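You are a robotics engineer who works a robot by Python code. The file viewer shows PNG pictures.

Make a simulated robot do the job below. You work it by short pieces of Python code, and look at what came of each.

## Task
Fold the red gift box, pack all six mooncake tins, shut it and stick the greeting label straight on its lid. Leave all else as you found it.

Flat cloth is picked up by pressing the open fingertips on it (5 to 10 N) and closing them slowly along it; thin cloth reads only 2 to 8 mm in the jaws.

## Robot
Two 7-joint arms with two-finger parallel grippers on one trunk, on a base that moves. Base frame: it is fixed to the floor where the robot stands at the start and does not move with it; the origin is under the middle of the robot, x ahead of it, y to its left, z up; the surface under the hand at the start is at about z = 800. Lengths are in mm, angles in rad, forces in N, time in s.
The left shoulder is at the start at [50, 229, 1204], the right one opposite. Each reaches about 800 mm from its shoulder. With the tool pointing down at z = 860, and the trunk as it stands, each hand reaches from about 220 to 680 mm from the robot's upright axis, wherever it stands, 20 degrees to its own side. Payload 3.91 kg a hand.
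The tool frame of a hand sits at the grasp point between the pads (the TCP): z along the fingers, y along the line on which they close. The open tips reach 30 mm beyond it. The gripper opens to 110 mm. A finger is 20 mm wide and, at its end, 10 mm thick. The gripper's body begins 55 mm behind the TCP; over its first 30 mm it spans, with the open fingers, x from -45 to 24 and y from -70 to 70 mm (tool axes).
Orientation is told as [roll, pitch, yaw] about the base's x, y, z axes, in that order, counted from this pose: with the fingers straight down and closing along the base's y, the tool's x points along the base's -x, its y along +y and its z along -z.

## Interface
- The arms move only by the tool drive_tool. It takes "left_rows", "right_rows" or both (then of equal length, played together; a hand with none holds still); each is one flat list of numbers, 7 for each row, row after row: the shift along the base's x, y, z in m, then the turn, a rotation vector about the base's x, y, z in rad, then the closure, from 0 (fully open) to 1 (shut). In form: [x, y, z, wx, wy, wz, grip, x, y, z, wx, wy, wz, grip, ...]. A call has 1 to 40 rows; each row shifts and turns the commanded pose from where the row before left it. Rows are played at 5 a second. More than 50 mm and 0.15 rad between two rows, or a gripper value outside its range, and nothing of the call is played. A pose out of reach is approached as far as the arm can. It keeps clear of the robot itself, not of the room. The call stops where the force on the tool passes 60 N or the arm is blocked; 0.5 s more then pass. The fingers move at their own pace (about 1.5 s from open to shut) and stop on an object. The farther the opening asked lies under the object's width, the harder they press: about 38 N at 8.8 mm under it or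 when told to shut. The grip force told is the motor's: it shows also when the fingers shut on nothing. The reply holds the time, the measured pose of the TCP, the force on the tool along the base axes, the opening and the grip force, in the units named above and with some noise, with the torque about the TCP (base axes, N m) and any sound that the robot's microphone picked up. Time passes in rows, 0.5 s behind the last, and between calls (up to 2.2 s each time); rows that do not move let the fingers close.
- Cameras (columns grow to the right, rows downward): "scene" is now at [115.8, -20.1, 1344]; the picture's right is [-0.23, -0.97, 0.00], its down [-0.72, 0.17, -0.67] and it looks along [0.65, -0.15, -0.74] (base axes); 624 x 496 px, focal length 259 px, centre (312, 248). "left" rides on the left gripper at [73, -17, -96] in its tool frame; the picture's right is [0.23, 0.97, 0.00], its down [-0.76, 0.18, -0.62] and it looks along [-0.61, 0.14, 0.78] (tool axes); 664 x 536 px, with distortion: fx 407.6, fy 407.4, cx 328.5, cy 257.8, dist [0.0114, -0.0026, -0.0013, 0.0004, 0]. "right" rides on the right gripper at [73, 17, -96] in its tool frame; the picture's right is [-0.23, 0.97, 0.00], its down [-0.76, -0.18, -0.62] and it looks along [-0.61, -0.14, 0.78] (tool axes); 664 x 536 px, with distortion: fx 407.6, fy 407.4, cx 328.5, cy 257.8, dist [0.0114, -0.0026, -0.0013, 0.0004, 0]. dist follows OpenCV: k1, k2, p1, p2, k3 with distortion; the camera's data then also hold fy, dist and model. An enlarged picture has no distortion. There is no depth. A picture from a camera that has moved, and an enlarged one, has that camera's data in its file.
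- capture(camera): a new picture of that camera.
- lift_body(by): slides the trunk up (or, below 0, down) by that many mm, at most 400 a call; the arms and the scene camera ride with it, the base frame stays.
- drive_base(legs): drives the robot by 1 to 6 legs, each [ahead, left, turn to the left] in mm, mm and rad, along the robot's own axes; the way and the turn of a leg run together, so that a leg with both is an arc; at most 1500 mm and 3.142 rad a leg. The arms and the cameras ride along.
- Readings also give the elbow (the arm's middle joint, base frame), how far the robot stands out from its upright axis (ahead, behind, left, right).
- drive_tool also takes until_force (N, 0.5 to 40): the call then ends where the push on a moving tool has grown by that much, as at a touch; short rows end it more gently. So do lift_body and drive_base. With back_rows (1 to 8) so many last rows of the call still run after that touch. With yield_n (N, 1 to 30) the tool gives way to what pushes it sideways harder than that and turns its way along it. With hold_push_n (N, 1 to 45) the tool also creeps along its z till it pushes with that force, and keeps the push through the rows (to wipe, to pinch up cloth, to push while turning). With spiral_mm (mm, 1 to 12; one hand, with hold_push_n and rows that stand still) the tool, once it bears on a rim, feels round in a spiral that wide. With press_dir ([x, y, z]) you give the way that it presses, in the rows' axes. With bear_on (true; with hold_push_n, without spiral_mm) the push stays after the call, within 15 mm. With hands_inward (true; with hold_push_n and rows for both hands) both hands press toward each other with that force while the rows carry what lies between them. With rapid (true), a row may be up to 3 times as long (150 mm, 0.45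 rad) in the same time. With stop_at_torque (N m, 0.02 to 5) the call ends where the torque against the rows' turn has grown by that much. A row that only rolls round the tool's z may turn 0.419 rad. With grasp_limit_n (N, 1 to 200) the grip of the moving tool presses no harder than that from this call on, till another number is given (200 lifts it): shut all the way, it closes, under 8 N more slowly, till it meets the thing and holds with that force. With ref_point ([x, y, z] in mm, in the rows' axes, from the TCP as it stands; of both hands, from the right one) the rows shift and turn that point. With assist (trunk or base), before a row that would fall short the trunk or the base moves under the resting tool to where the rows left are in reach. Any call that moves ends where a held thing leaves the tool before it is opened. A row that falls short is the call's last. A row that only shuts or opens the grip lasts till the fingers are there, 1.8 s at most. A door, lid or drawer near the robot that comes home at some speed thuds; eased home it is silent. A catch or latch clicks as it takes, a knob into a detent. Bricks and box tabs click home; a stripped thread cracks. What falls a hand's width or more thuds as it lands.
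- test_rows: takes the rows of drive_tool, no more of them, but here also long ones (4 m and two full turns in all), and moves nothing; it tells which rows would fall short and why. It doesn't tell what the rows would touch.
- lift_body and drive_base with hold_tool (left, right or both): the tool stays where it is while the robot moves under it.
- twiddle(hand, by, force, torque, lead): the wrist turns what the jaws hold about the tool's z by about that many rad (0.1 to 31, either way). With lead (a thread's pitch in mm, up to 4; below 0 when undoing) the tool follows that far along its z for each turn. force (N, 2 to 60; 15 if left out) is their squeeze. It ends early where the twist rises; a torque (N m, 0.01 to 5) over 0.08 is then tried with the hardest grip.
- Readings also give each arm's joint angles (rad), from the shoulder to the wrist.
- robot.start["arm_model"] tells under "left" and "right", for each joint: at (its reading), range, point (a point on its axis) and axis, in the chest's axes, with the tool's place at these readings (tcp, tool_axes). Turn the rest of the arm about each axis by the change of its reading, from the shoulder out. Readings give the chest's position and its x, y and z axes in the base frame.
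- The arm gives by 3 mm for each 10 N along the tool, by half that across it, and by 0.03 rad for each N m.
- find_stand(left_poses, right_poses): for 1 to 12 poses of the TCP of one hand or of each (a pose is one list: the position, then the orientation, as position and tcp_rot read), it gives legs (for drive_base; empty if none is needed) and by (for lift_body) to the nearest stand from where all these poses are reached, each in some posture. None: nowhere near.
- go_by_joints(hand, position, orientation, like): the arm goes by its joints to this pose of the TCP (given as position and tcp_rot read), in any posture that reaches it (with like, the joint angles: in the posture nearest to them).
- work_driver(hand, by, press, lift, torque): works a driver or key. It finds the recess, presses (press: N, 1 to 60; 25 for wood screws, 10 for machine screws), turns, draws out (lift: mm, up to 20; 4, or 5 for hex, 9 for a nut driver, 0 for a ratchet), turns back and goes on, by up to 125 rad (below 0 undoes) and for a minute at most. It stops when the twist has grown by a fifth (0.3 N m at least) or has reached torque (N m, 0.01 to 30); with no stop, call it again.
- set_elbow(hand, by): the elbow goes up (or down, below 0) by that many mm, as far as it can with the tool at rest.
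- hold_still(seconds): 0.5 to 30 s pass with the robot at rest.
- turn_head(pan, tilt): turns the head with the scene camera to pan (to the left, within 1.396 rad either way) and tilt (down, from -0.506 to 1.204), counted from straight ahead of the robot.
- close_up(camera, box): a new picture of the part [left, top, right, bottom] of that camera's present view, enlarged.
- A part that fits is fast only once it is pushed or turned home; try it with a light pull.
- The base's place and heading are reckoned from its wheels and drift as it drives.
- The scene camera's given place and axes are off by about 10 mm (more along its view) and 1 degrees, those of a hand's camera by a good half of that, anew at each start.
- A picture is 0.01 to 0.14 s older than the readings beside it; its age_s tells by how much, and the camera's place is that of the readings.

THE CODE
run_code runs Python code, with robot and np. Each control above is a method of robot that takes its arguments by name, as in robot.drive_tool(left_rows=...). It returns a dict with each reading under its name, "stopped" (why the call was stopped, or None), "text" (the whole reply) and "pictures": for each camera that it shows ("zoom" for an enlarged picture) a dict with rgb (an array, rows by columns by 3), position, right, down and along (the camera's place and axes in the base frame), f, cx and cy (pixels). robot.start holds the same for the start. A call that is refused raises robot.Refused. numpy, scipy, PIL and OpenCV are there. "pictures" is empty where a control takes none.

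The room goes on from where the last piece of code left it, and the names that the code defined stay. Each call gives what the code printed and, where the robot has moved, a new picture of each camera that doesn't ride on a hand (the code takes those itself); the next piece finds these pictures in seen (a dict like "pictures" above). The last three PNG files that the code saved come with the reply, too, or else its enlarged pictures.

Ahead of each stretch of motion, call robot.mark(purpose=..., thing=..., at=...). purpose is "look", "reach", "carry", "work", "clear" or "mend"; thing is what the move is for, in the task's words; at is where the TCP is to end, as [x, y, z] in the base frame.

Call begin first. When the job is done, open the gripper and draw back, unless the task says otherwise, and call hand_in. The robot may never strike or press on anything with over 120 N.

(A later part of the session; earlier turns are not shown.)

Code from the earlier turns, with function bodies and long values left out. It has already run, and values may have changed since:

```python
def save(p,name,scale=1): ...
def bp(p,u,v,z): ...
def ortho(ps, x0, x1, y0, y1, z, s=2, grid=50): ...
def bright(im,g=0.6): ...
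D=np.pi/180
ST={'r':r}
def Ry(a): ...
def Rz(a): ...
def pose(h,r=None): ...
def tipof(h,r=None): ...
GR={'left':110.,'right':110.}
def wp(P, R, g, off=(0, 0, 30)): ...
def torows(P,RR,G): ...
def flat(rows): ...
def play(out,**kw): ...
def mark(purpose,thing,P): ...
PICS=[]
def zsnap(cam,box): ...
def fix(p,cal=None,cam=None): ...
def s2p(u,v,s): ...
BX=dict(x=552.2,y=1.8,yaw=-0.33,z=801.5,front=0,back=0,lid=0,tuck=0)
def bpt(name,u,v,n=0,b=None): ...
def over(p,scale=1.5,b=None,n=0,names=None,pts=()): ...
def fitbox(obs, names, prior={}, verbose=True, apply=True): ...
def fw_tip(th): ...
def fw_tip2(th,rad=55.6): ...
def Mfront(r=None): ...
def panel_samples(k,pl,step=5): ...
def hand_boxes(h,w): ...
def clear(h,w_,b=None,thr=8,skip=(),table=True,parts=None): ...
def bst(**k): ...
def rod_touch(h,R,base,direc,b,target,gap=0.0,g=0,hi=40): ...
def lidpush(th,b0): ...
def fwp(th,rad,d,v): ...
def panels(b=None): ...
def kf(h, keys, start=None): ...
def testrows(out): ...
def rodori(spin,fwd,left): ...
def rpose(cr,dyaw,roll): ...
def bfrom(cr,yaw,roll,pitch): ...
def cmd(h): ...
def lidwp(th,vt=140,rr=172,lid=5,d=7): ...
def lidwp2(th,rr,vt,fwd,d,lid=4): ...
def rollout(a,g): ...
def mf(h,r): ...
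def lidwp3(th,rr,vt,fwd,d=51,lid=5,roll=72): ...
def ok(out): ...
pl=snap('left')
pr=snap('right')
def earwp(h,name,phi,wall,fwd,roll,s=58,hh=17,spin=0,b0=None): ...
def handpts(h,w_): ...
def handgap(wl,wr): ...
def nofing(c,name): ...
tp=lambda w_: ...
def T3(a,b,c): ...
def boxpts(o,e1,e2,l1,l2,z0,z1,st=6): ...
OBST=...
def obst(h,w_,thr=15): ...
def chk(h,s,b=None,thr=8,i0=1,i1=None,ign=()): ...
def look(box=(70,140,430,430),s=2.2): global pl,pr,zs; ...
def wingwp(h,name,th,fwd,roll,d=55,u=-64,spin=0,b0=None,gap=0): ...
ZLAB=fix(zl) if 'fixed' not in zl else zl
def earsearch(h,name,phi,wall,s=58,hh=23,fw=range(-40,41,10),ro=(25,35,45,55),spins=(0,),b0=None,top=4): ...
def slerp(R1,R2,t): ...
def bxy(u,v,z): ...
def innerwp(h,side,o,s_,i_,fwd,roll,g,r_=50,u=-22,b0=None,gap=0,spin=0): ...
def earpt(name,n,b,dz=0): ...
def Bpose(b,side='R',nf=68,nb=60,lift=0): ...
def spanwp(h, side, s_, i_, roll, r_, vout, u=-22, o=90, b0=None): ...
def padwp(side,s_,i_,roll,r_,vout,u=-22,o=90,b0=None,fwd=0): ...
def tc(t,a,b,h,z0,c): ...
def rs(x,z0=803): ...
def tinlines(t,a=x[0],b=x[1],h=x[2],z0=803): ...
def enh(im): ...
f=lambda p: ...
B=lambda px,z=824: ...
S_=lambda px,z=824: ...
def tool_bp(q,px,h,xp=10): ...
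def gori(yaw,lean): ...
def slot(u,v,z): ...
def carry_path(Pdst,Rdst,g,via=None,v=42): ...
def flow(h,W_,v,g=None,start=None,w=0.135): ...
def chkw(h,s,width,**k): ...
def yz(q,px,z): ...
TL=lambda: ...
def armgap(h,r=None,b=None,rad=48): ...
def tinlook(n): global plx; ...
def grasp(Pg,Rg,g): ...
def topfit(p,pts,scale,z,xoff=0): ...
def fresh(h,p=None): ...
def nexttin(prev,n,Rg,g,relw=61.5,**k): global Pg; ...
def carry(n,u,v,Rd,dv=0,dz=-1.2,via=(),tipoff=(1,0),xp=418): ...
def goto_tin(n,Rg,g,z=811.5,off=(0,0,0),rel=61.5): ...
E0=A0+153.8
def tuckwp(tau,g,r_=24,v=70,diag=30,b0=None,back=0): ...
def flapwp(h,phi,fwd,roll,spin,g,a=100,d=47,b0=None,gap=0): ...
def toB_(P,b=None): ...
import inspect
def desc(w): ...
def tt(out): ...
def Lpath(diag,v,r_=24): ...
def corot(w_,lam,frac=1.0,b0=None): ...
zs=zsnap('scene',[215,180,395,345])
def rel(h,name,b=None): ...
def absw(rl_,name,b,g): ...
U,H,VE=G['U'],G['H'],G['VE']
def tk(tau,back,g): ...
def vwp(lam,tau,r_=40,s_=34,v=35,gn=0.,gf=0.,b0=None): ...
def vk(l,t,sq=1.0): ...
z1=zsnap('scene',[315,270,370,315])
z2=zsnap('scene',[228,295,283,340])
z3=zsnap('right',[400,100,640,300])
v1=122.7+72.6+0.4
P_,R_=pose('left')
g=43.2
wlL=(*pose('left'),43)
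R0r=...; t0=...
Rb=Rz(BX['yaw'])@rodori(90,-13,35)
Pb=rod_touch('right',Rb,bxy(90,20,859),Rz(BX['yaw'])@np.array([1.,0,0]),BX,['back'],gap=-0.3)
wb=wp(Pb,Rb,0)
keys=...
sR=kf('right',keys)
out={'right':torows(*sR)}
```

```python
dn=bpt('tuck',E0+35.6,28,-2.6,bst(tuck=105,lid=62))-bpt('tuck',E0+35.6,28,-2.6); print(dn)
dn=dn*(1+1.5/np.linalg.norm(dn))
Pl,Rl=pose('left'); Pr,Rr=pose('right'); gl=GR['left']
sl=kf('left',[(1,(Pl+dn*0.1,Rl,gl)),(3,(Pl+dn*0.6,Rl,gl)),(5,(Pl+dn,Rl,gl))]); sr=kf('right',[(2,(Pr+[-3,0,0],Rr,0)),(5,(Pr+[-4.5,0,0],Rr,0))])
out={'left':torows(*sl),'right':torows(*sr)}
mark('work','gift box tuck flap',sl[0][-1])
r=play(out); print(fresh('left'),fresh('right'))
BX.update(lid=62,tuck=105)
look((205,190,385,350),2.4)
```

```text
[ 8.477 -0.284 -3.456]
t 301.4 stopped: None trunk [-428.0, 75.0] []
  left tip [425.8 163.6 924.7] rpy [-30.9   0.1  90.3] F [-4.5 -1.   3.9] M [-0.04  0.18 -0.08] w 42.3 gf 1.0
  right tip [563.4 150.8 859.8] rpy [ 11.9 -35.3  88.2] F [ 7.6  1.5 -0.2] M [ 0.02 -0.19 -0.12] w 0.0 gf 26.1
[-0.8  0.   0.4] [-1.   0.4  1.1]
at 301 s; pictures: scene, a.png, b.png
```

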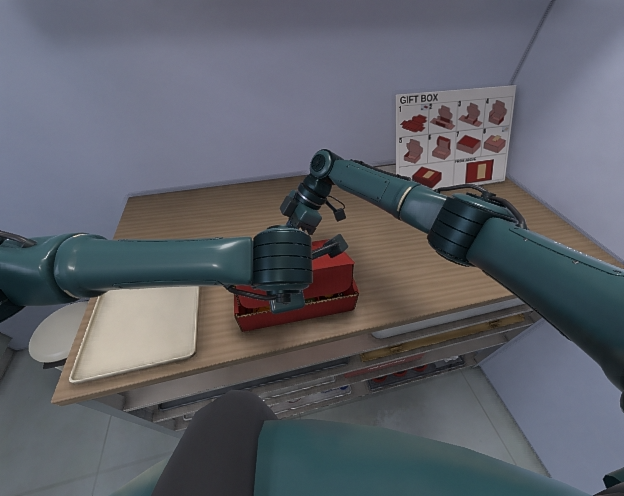

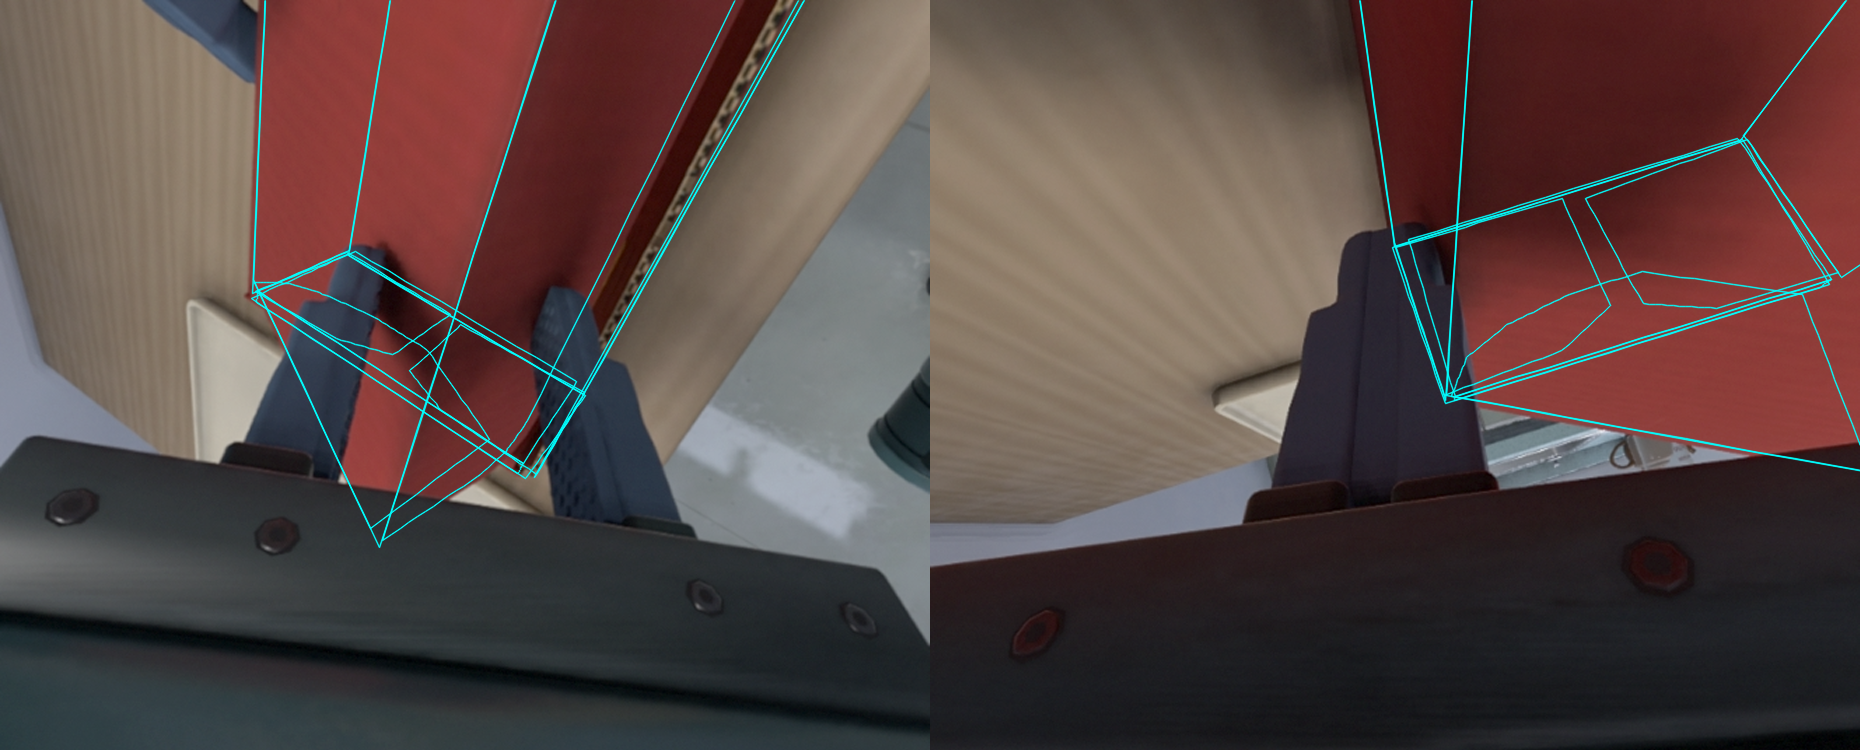

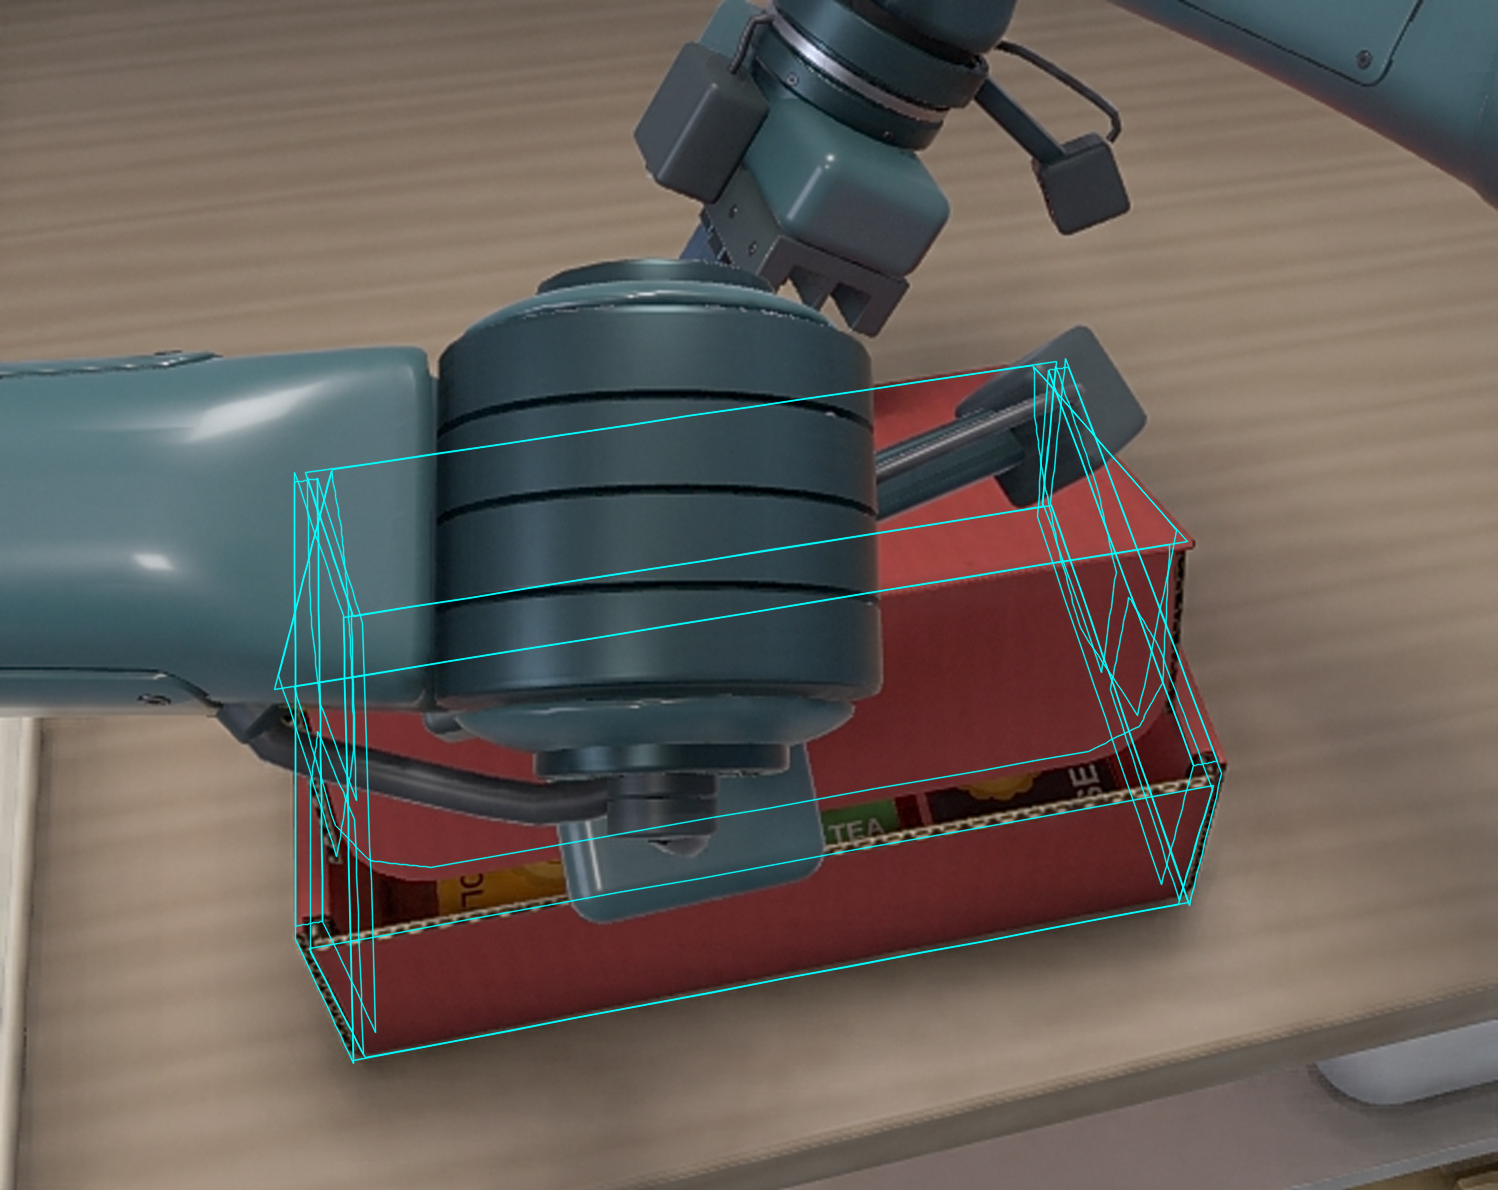

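```python
BX.update(tuck=101.5,x=473.2)
ps=[p for p in PICS if p['cam']=='scene' and p['rgb'].shape[:2]==(496,624) and abs(p['f']-259)<5][-1]; print(ps['r']['time_s'])
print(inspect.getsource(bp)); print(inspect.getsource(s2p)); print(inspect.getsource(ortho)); print(list(OBST.keys()), ST['r']['stands out'])
q=fix(ps)
for px in((978,437),(1031,435),(1078,503),(1015,503)): print(bp(q,s2p(*px,2),874).round(1))
try:
    save(ZLAB,'a.png',2)
except Exception as e: print(e)
save(ps['rgb'][200:275,450:550],'b.png',12)
```

```text
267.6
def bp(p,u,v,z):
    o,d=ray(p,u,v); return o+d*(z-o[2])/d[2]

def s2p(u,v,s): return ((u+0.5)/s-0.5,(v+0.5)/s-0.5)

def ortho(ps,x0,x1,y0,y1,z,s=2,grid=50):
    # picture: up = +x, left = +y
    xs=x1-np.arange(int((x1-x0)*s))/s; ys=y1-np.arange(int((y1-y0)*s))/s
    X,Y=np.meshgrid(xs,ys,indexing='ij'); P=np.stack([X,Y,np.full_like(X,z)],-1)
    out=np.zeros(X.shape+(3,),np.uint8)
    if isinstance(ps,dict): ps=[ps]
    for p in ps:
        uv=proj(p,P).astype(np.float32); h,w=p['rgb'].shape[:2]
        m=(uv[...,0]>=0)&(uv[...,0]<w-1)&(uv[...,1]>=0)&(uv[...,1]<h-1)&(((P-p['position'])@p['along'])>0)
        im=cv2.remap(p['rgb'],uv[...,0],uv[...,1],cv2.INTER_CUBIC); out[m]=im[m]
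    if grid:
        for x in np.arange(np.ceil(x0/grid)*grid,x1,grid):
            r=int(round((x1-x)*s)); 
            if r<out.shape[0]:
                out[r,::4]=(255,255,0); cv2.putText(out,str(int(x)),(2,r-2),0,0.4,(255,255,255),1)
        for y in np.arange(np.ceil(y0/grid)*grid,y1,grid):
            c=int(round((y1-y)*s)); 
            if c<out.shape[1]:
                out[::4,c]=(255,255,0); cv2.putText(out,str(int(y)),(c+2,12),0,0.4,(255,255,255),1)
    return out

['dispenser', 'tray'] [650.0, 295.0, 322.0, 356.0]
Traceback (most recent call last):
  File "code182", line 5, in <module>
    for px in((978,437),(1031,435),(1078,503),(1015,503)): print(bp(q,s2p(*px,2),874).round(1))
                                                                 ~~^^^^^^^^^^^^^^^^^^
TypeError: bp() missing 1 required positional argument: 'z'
at 301 s; pictures: none, as the robot has not moved
```

```python
for px in((978,437),(1031,435),(1078,503),(1015,503)): print(bp(q,*s2p(*px,2),874).round(1))
save(ZLAB,'a.png',2)
save(ps['rgb'][200:275,450:550],'b.png',12)
```

```text
[ 523.8 -393.8  874. ]
[ 511.1 -463.6  874. ]
[ 397.9 -428.   874. ]
[ 414.8 -357.6  874. ]
at 301 s; pictures: a.png, b.png
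```

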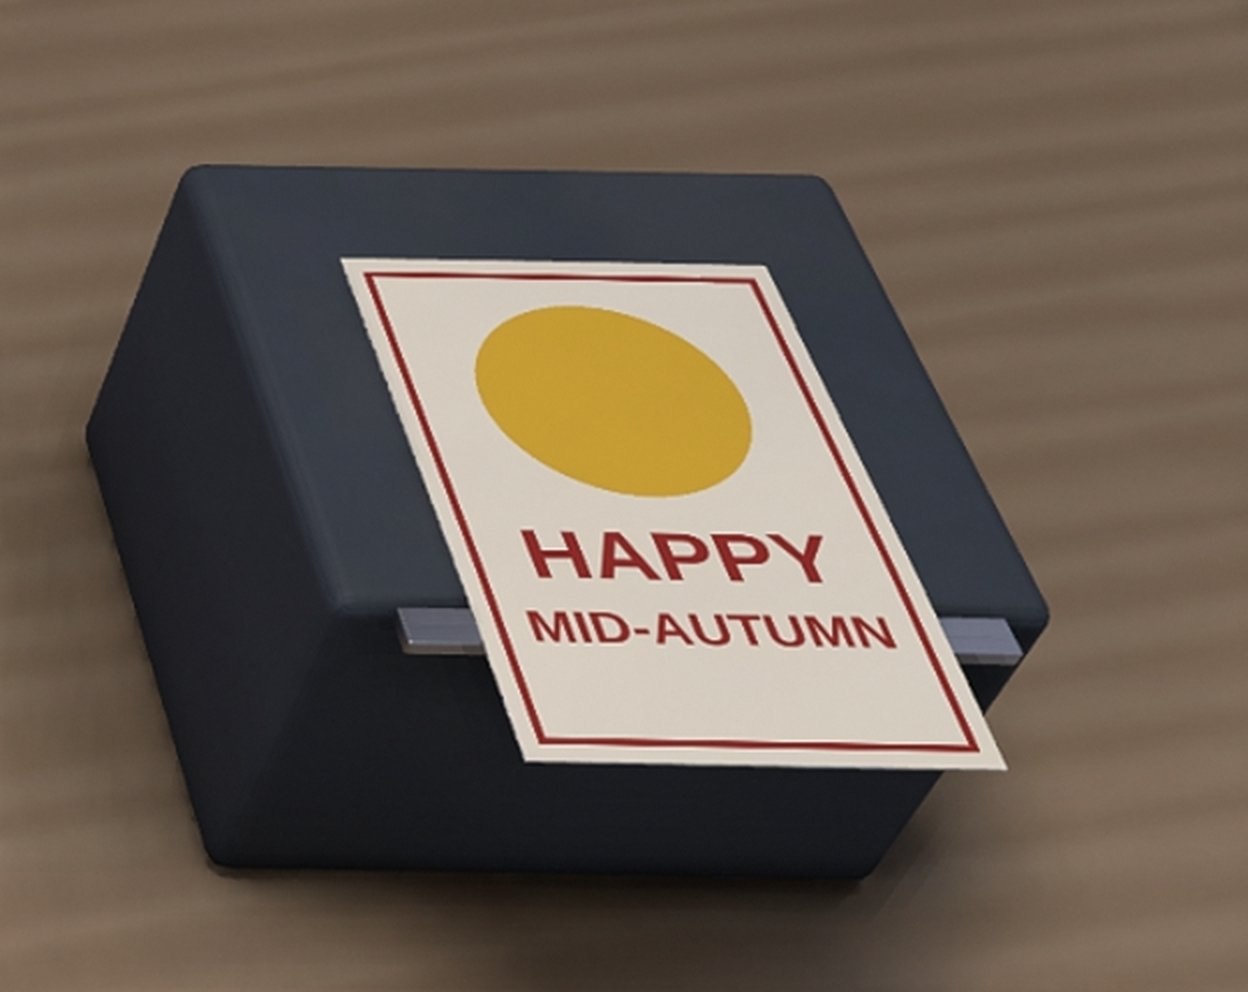

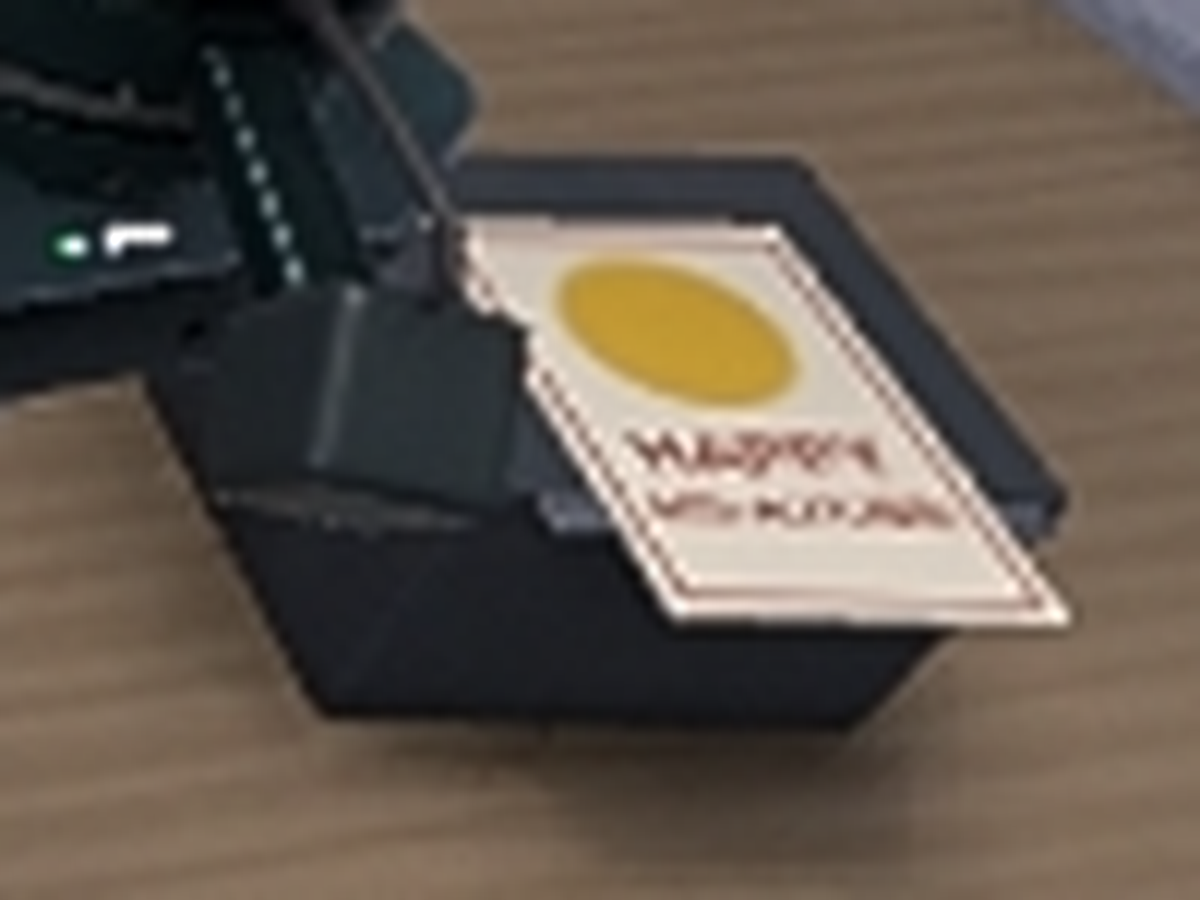

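```python
Pl,Rl=pose('left'); gl=GR['left']; cur=(Pl,Rl,gl)
for sg,pn in((1,'tuck'),(-1,'lid')):
    M=panels()[pn][0]; X=Pl+Rl@[0,sg*42.3/2,30]; print(pn,np.round(M[:3,:3].T@(X-M[:3,3])-[E0,0,0],1))
def farw(lam,lean,g,s_=30,v=29,n=-1.2):
    b=bst(lid=lam); Pf=bpt('lid',E0-s_,v,n,b); R_=Rz(BX['yaw'])@rodori(90,lean,0)
    return wp(Pf,R_,g,off=(0,-g/2,30))
def tau_at(lam):
    for t in np.arange(80,110,0.5):
        b=bst(lid=lam,tuck=t); Mf=panels(b)['front'][0]
        pts=[bpt('tuck',E0+r_,0,-1.2,b) for r_ in np.arange(4,66.4,2)]
        loc=np.array([Mf[:3,:3].T@(p-Mf[:3,3]) for p in pts]); m=loc[:,0]>-U-H
        if not m.any() or loc[m,2].min()>=1.2: return t
w66=corot(cur,66.5,0.4); w71=corot(cur,71.5,0.2)
w66=(w66[0]+[0.6,0,0],w66[1],gl); w71=(w71[0]+[0.8,0,0],w71[1],gl)
KC=[(2,w66,66.5),(4,w71,71.5),(6,farw(75,24,49),75),(8,farw(81,13,55),81),(10,farw(87,3,57),87),(12,farw(91,0,57),91)]
for i,w_,l in KC:
    t=101.5 if l<72 else tau_at(l); print(l,t,desc(w_),clear('left',w_,bst(lid=l,tuck=t),thr=9))
sC=kf('left',[(i,w_) for i,w_,l in KC]); out={'left':torows(*sC)}; testrows(out)
print([handgap((sC[0][i],sC[1][i],sC[2][i]),(*pose('right'),0)) for i in (4,8,12)])
```

```text
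tuck [35.2 26.5 -1.4]
lid [-27.2  28.   -1.6]
66.5 101.5 tip [422. 164. 915.] z [ 0.54 -0.   -0.84] y [-0.84 -0.01 -0.54] g 42 wrist [ 303.  164. 1100.] [('tip-', 'lid', 0.3), ('tip+', 'tuck', 0.4)]
71.5 101.5 tip [419. 164. 903.] z [ 0.54 -0.   -0.84] y [-0.84 -0.01 -0.54] g 42 wrist [ 300.  164. 1088.] [('tip-', 'lid', -0.1), ('tip+', 'tuck', 2.0)]
75 96.5 tip [412. 166. 898.] z [ 0.41 -0.01 -0.91] y [-0.91  0.03 -0.41] g 49 wrist [ 323.  169. 1099.] [('tip-', 'lid', 0.7)]
81 94.5 tip [405. 166. 890.] z [ 0.22 -0.01 -0.97] y [-0.97  0.03 -0.22] g 55 wrist [ 356.  168. 1104.] [('tip-', 'lid', 0.7)]
87 91.0 tip [402. 166. 881.] z [ 0.05 -0.   -1.  ] y [-1.    0.03 -0.05] g 57 wrist [ 390.  167. 1101.] [('tip-', 'lid', 0.6)]
91 87.5 tip [401. 166. 874.] z [ 0.  0. -1.] y [-1.    0.03  0.  ] g 57 wrist [ 401.  166. 1094.] [('tip-', 'lid', 0.1)]
left 12 rows; max step 6.9 0.096
every row is in reach
[83.0, 70.0, 46.0]
at 301 s; pictures: scene
```

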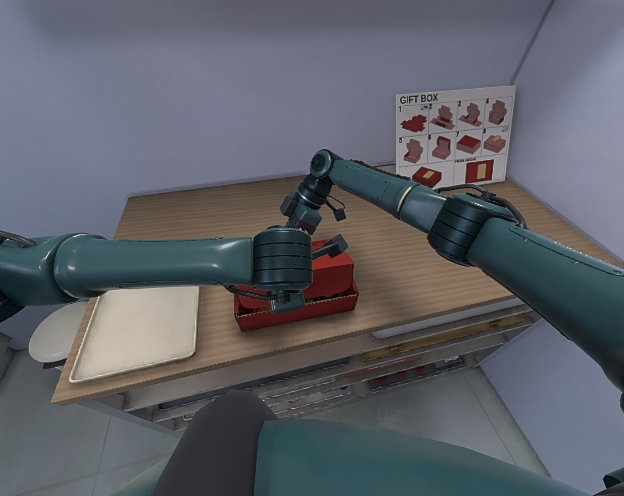

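```python
w66=corot(cur,66.5,0.7); w71=corot(cur,71.5,0.2)
w66=(w66[0]+[0.6,0,0],w66[1],gl); w71=(w71[0]+[0.8,0,0],w71[1],gl)
KC=[(3,w66),(5,w71),(7,farw(75.5,24,49,v=27)),(10,farw(82,12,55,v=27)),(13,farw(88,2,57,v=27)),(15,farw(91,0,57,v=27))]
sC=kf('left',KC); out={'left':torows(*sC)}; testrows(out)
mark('work','gift box lid',sC[0][-1])
r=play(out,until_force=12); print(fresh('left'),fresh('right'))
BX.update(lid=91,tuck=87.5,dR=90)
look((205,190,385,350),2.4)
```

```text
left 15 rows; max step 6.2 0.079
every row is in reach
t 304.7 stopped: None trunk [-428.0, 75.0] []
  left tip [404.3 164.5 874.4] rpy [-0.6 -0.2 88.3] F [0.9 0.6 1.9] M [-0.01 -0.1   0.02] w 56.7 gf 0.7
  right tip [562.  149.8 858.8] rpy [ 12.6 -35.1  88.2] F [ 1.7 -0.4  1.5] M [ 0.   -0.01 -0.02] w 0.0 gf 26.6
[ 0.  -0.1  0.4] [-1.3  1.1  0.7]
at 305 s; pictures: scene, a.png, b.png
```

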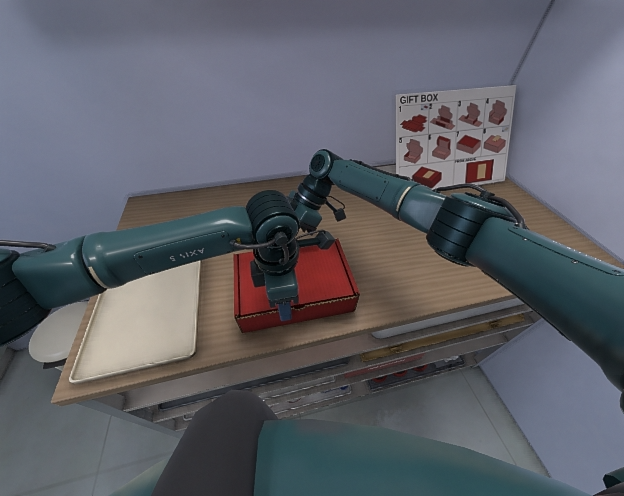

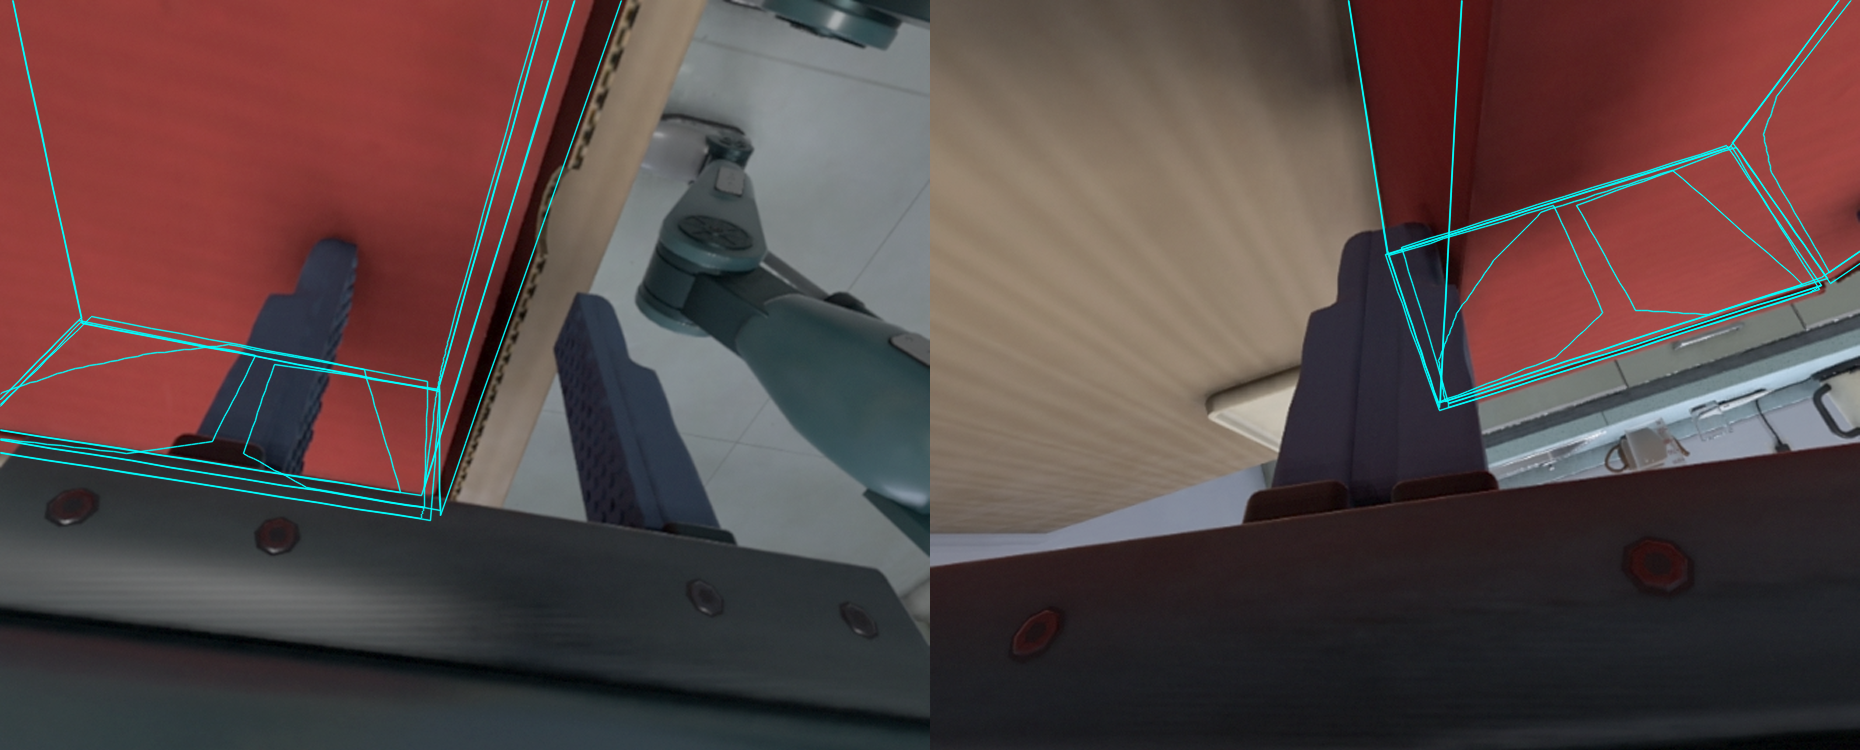

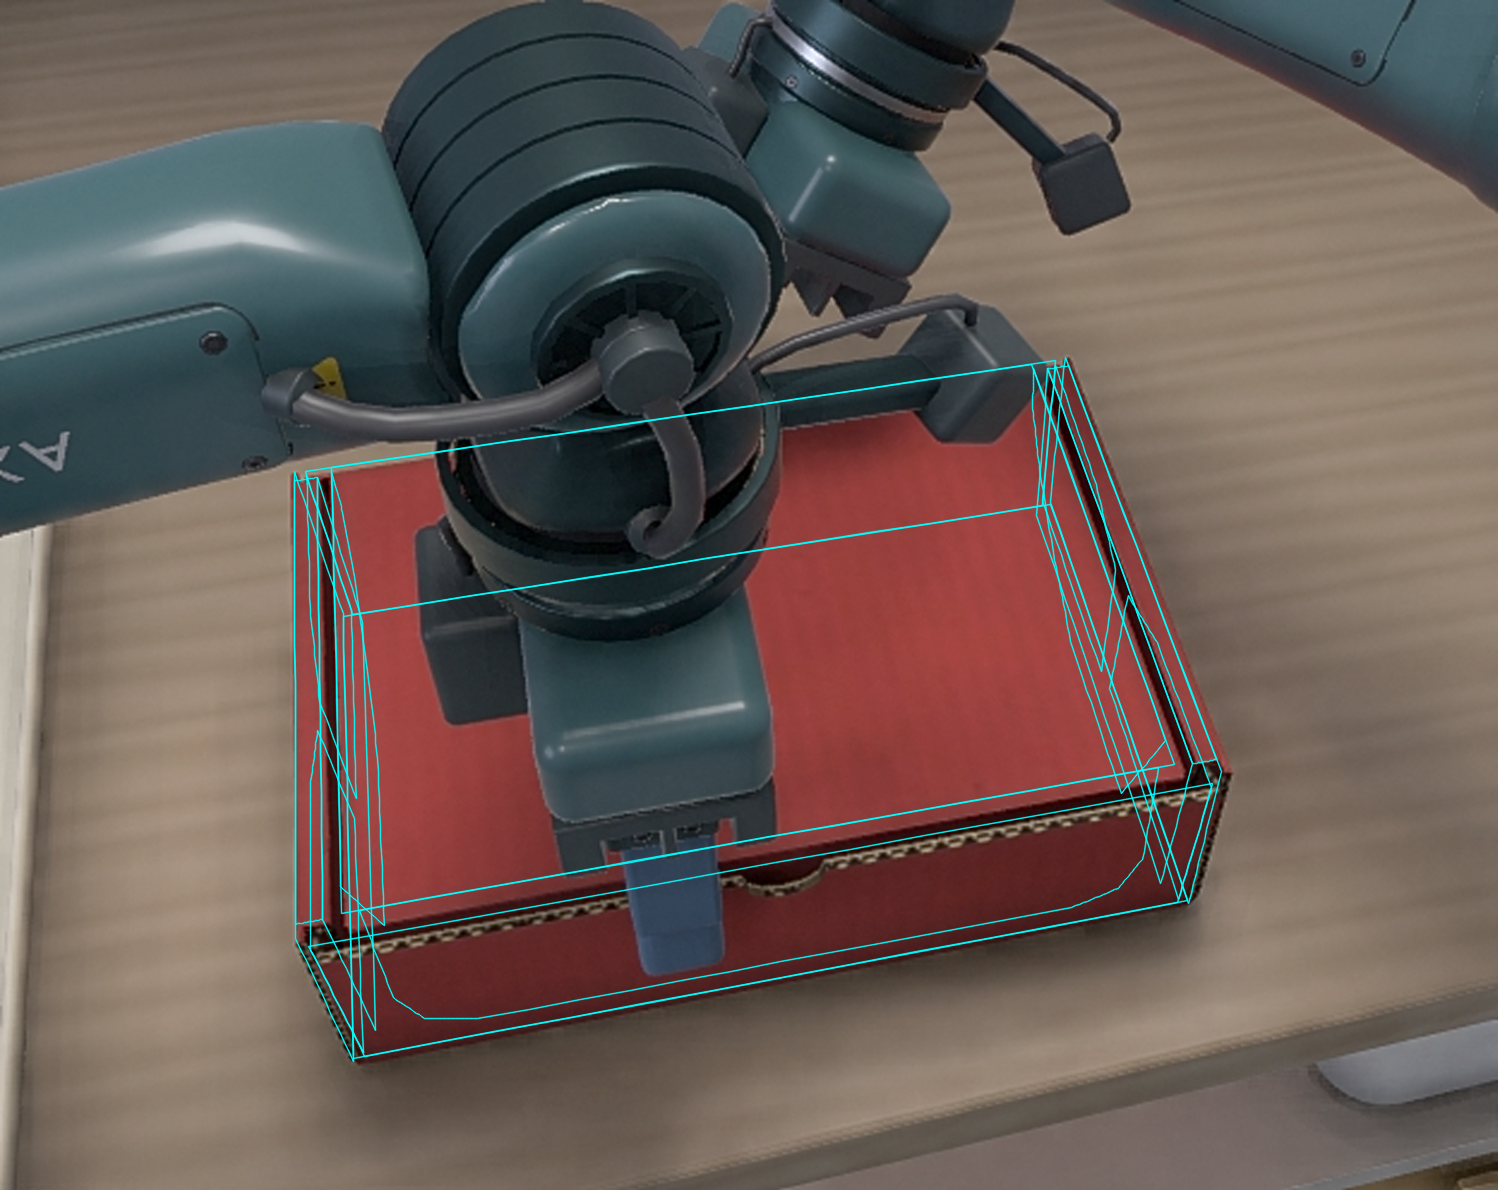

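```python
Pl,Rl=pose('left'); s=kf('left',[(4,(Pl+[0,0,-8],Rl,57))]); out={'left':torows(*s)}
mark('work','gift box lid',s[0][-1])
r=play(out,until_force=6); print(fresh('left'),fresh('right')); print(r['text'][-600:])
look((205,190,385,350),2.4)
```

```text
t 306.0 stopped: stopped in row 4 (left hand): the force on the tool changed by as much as was asked; the commanded pose now lies on the row's line, as far along as the tool got trunk [-428.0, 75.0] []
  left tip [404.2 164.3 873. ] rpy [-0.6 -0.3 88.3] F [0.6 0.1 0.8] M [-0.03 -0.04  0.02] w 56.7 gf 0.2
  right tip [562.1 149.8 858.5] rpy [ 12.6 -35.1  88.2] F [ 0.7  1.  -0.3] M [ 0.   -0.01 -0.02] w 0.0 gf 26.3
[0.6 1.5 0.2] [-1.3  1.3  0.7]
nt angles: [1.133, 0.234, -1.185, 0.742, 1.737, -1.391, -1.257]
right_elbow: [438.5, 42.4, 1085.7]
left joints allow a turn about the tool's z of: [2.793, -3.491]
trunk travel left (down, up): [-428.0, 75.0]
robot x, y, heading: [217.0, 418.6, -0.324]
stands out: [652.0, 295.0, 316.0, 354.0]
chest position: [215.5, 418.9, 1207.9]
chest axes: [[0.9485, -0.3168, 0.0], [0.3168, 0.9485, 0.0], [0.0, 0.0, 1.0]]
head pan, tilt: [-0.227, 0.84]
stopped in row 4 (left hand): the force on the tool changed by as much as was asked; the commanded pose now lies on the row's line, as far along as the tool got
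at 306 s; pictures: scene, a.png, b.png
```

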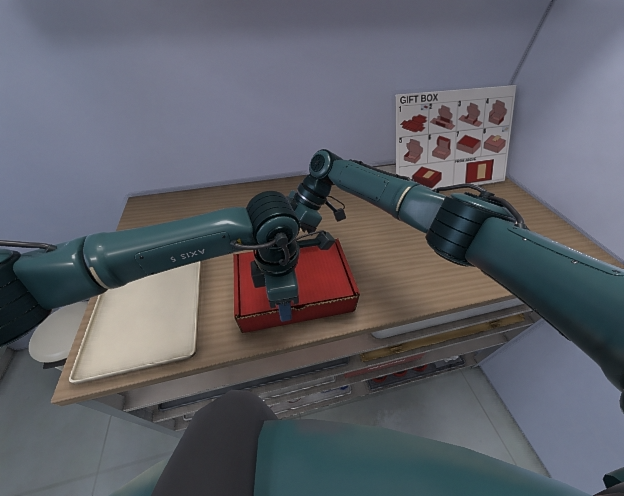

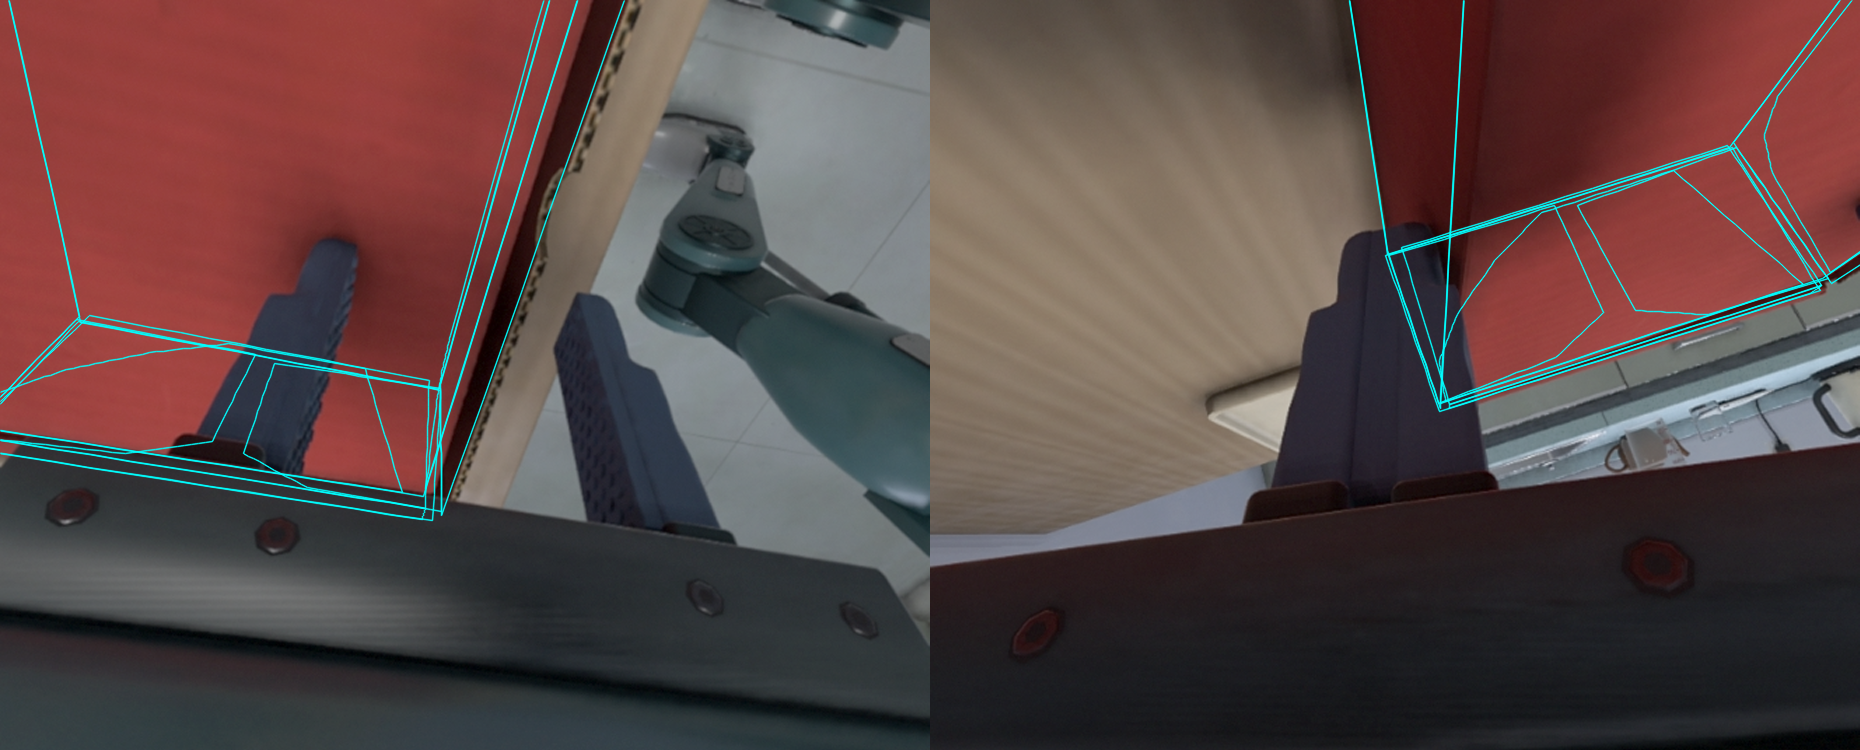

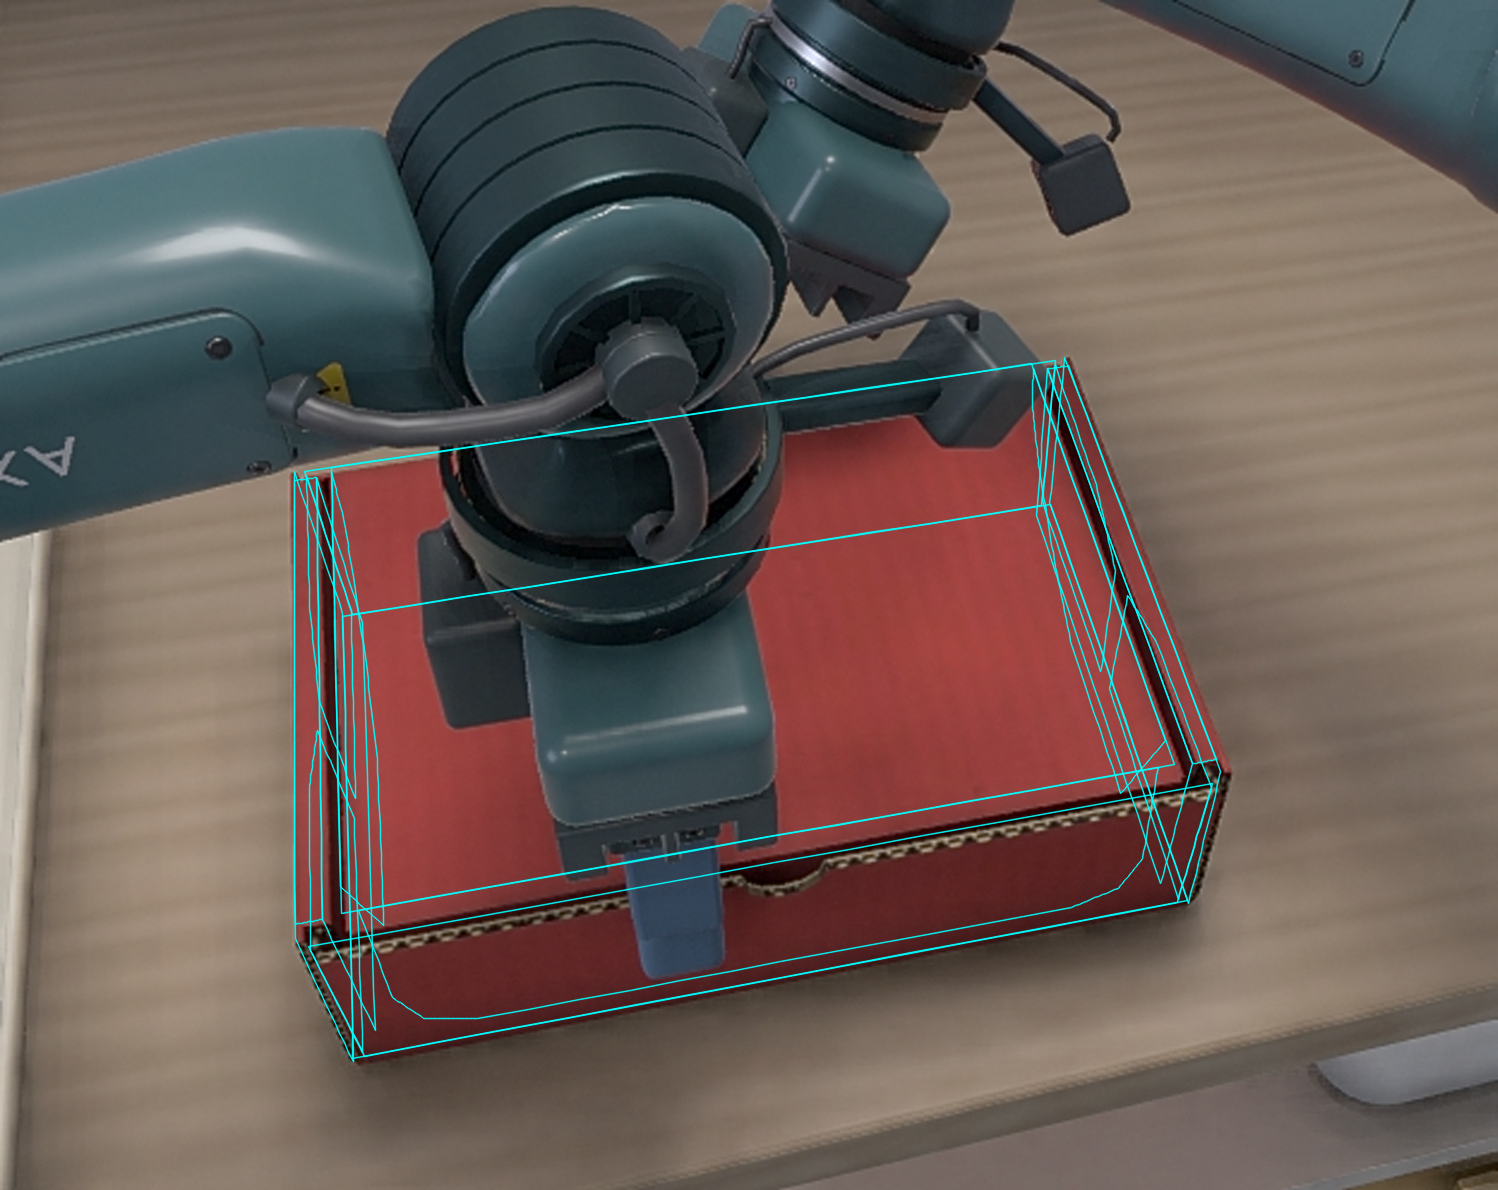

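```python
BX.update(x=472.0,front=85.5,back=90.8,lid=90.0)
LAB=dict(c=np.array([461.5,-411,874.]),yaw=-14.3,L=114,W=73)
def labgrasp(delta,vo=0,depth=13):
    # hand pose in the label's frame (x along the label, away; z up)
    z=np.array([np.cos(delta*D),np.sin(delta*D),0]); y=np.array([0,0,-1.]); x=np.cross(y,z)
    return np.array([-LAB['L']/2+depth,vo,0]),np.array([x,y,z]).T
def labw(Rl_,c,gr,g,back=0):
    p,R_=gr; Rw=Rl_@R_; return wp(c+Rl_@p-back*Rw[:,2],Rw,g)
def placeT(tilt,h=0):
    # far edge on the lid at its place, near end raised by tilt
    Rl_=Rz(BX['yaw'])@Ry(tilt); far=bxy(0.5+LAB['L']/2,-20,875.2+h); return Rl_,far-Rl_[:,0]*LAB['L']/2
def longrows(h,ws):
    P=[pose(h)[0]]+[w[0] for w in ws]; RR=[pose(h)[1]]+[w[1] for w in ws]
    return torows(np.array(P),np.array(RR),np.array([GR[h]]+[w[2] for w in ws]))
for delta in (10,20,30):
    gr=labgrasp(delta,-6); RL=Rz(LAB['yaw'])
    wpre=labw(RL,LAB['c'],gr,26,back=55); wg=labw(RL,LAB['c'],gr,0); wpl=labw(*placeT(8),gr,0); wup=labw(*placeT(8,25),gr,0)
    R0r=pose('right')[1]; t0=tipof('right')
    ws=[wp(t0+[8,-40,35],R0r,5),wp((520,-60,950),slerp(R0r,wpre[1],0.3),15),wp((420,-260,940),slerp(R0r,wpre[1],0.7),26),wpre,wg,(wg[0]+[-20,0,30],wg[1],0),((wg[0]+wup[0])/2+[0,0,20],slerp(wg[1],wup[1],.5),0),wup,wpl]
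    print(delta,desc(wg),'|',desc(wpl)); print('   ',clear('right',wpl,thr=15),clear('right',wg,thr=15),obst('right',wg)); print('   ',robot.test_rows(right_rows=flat(longrows('right',ws)))['text'][:300])
```

```text
10 tip [ 417. -406.  874.] z [ 1.   -0.07  0.  ] y [ 0.  0. -1.] g 0 wrist [ 198. -389.  874.] | tip [429. 110. 889.] z [ 0.98  0.14 -0.14] y [-0.14  0.   -0.99] g 0 wrist [213.  79. 919.]
    [('fin+', 'front', 4.1), ('tip+', 'lid', 5.7), ('fin+', 'lid', 3.6), ('tip+', 'tuck', 11.6), ('fin+', 'tuck', 4.8)] [('body', 'table', 8.6)] [('tip+', 'dispenser', -1.0), ('fin+', 'dispenser', 5.0), ('tip-', 'dispenser', -2.0), ('fin-', 'dispenser', 5.0)]
    every row is in reach
20 tip [ 417. -406.  874.] z [1.  0.1 0. ] y [ 0.  0. -1.] g 0 wrist [ 198. -428.  874.] | tip [429. 110. 889.] z [ 0.94  0.31 -0.13] y [-0.14  0.   -0.99] g 0 wrist [222.  42. 918.]
    [('fin+', 'front', 4.1), ('tip+', 'lid', 5.7), ('fin+', 'lid', 3.4), ('tip+', 'tuck', 11.4), ('fin+', 'tuck', 4.8)] [('body', 'table', 7.9)] [('tip+', 'dispenser', -1.0), ('fin+', 'dispenser', 2.0), ('tip-', 'dispenser', -2.0), ('fin-', 'dispenser', 2.0)]
    right hand would fall short: row 4, 5, 6, 7, 8 (row 4: joint 7 at its end (1 is at the shoulder); short by 39.0 mm and 0.122 rad; another posture of the arm reaches the last pose; with assist the robot looks for a place from which the rows are in reach)
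30 tip [ 417. -406.  874.] z [0.96 0.27 0.  ] y [ 0.  0. -1.] g 0 wrist [ 206. -465.  874.] | tip [429. 110. 889.] z [ 0.87  0.47 -0.12] y [-0.14  0.   -0.99] g 0 wrist [236.   7. 916.]
    [('fin+', 'front', 4.1), ('tip+', 'lid', 5.6), ('fin+', 'lid', 2.7), ('tip+', 'tuck', 11.5), ('fin+', 'tuck', 4.8)] [('body', 'table', 4.0)] [('tip+', 'dispenser', -1.0), ('fin+', 'dispenser', -0.1), ('tip-', 'dispenser', -2.0), ('fin-', 'dispenser', -0.1)]
    right hand would fall short: row 4, 5, 6, 7, 8, 9 (row 4: joint 2, 7 at its end (1 is at the shoulder); short by 70.0 mm and 0.209 rad; another posture of the arm reaches the last pose; with assist the robot looks for a place from which the rows are in reach)
at 306 s; pictures: scene
```

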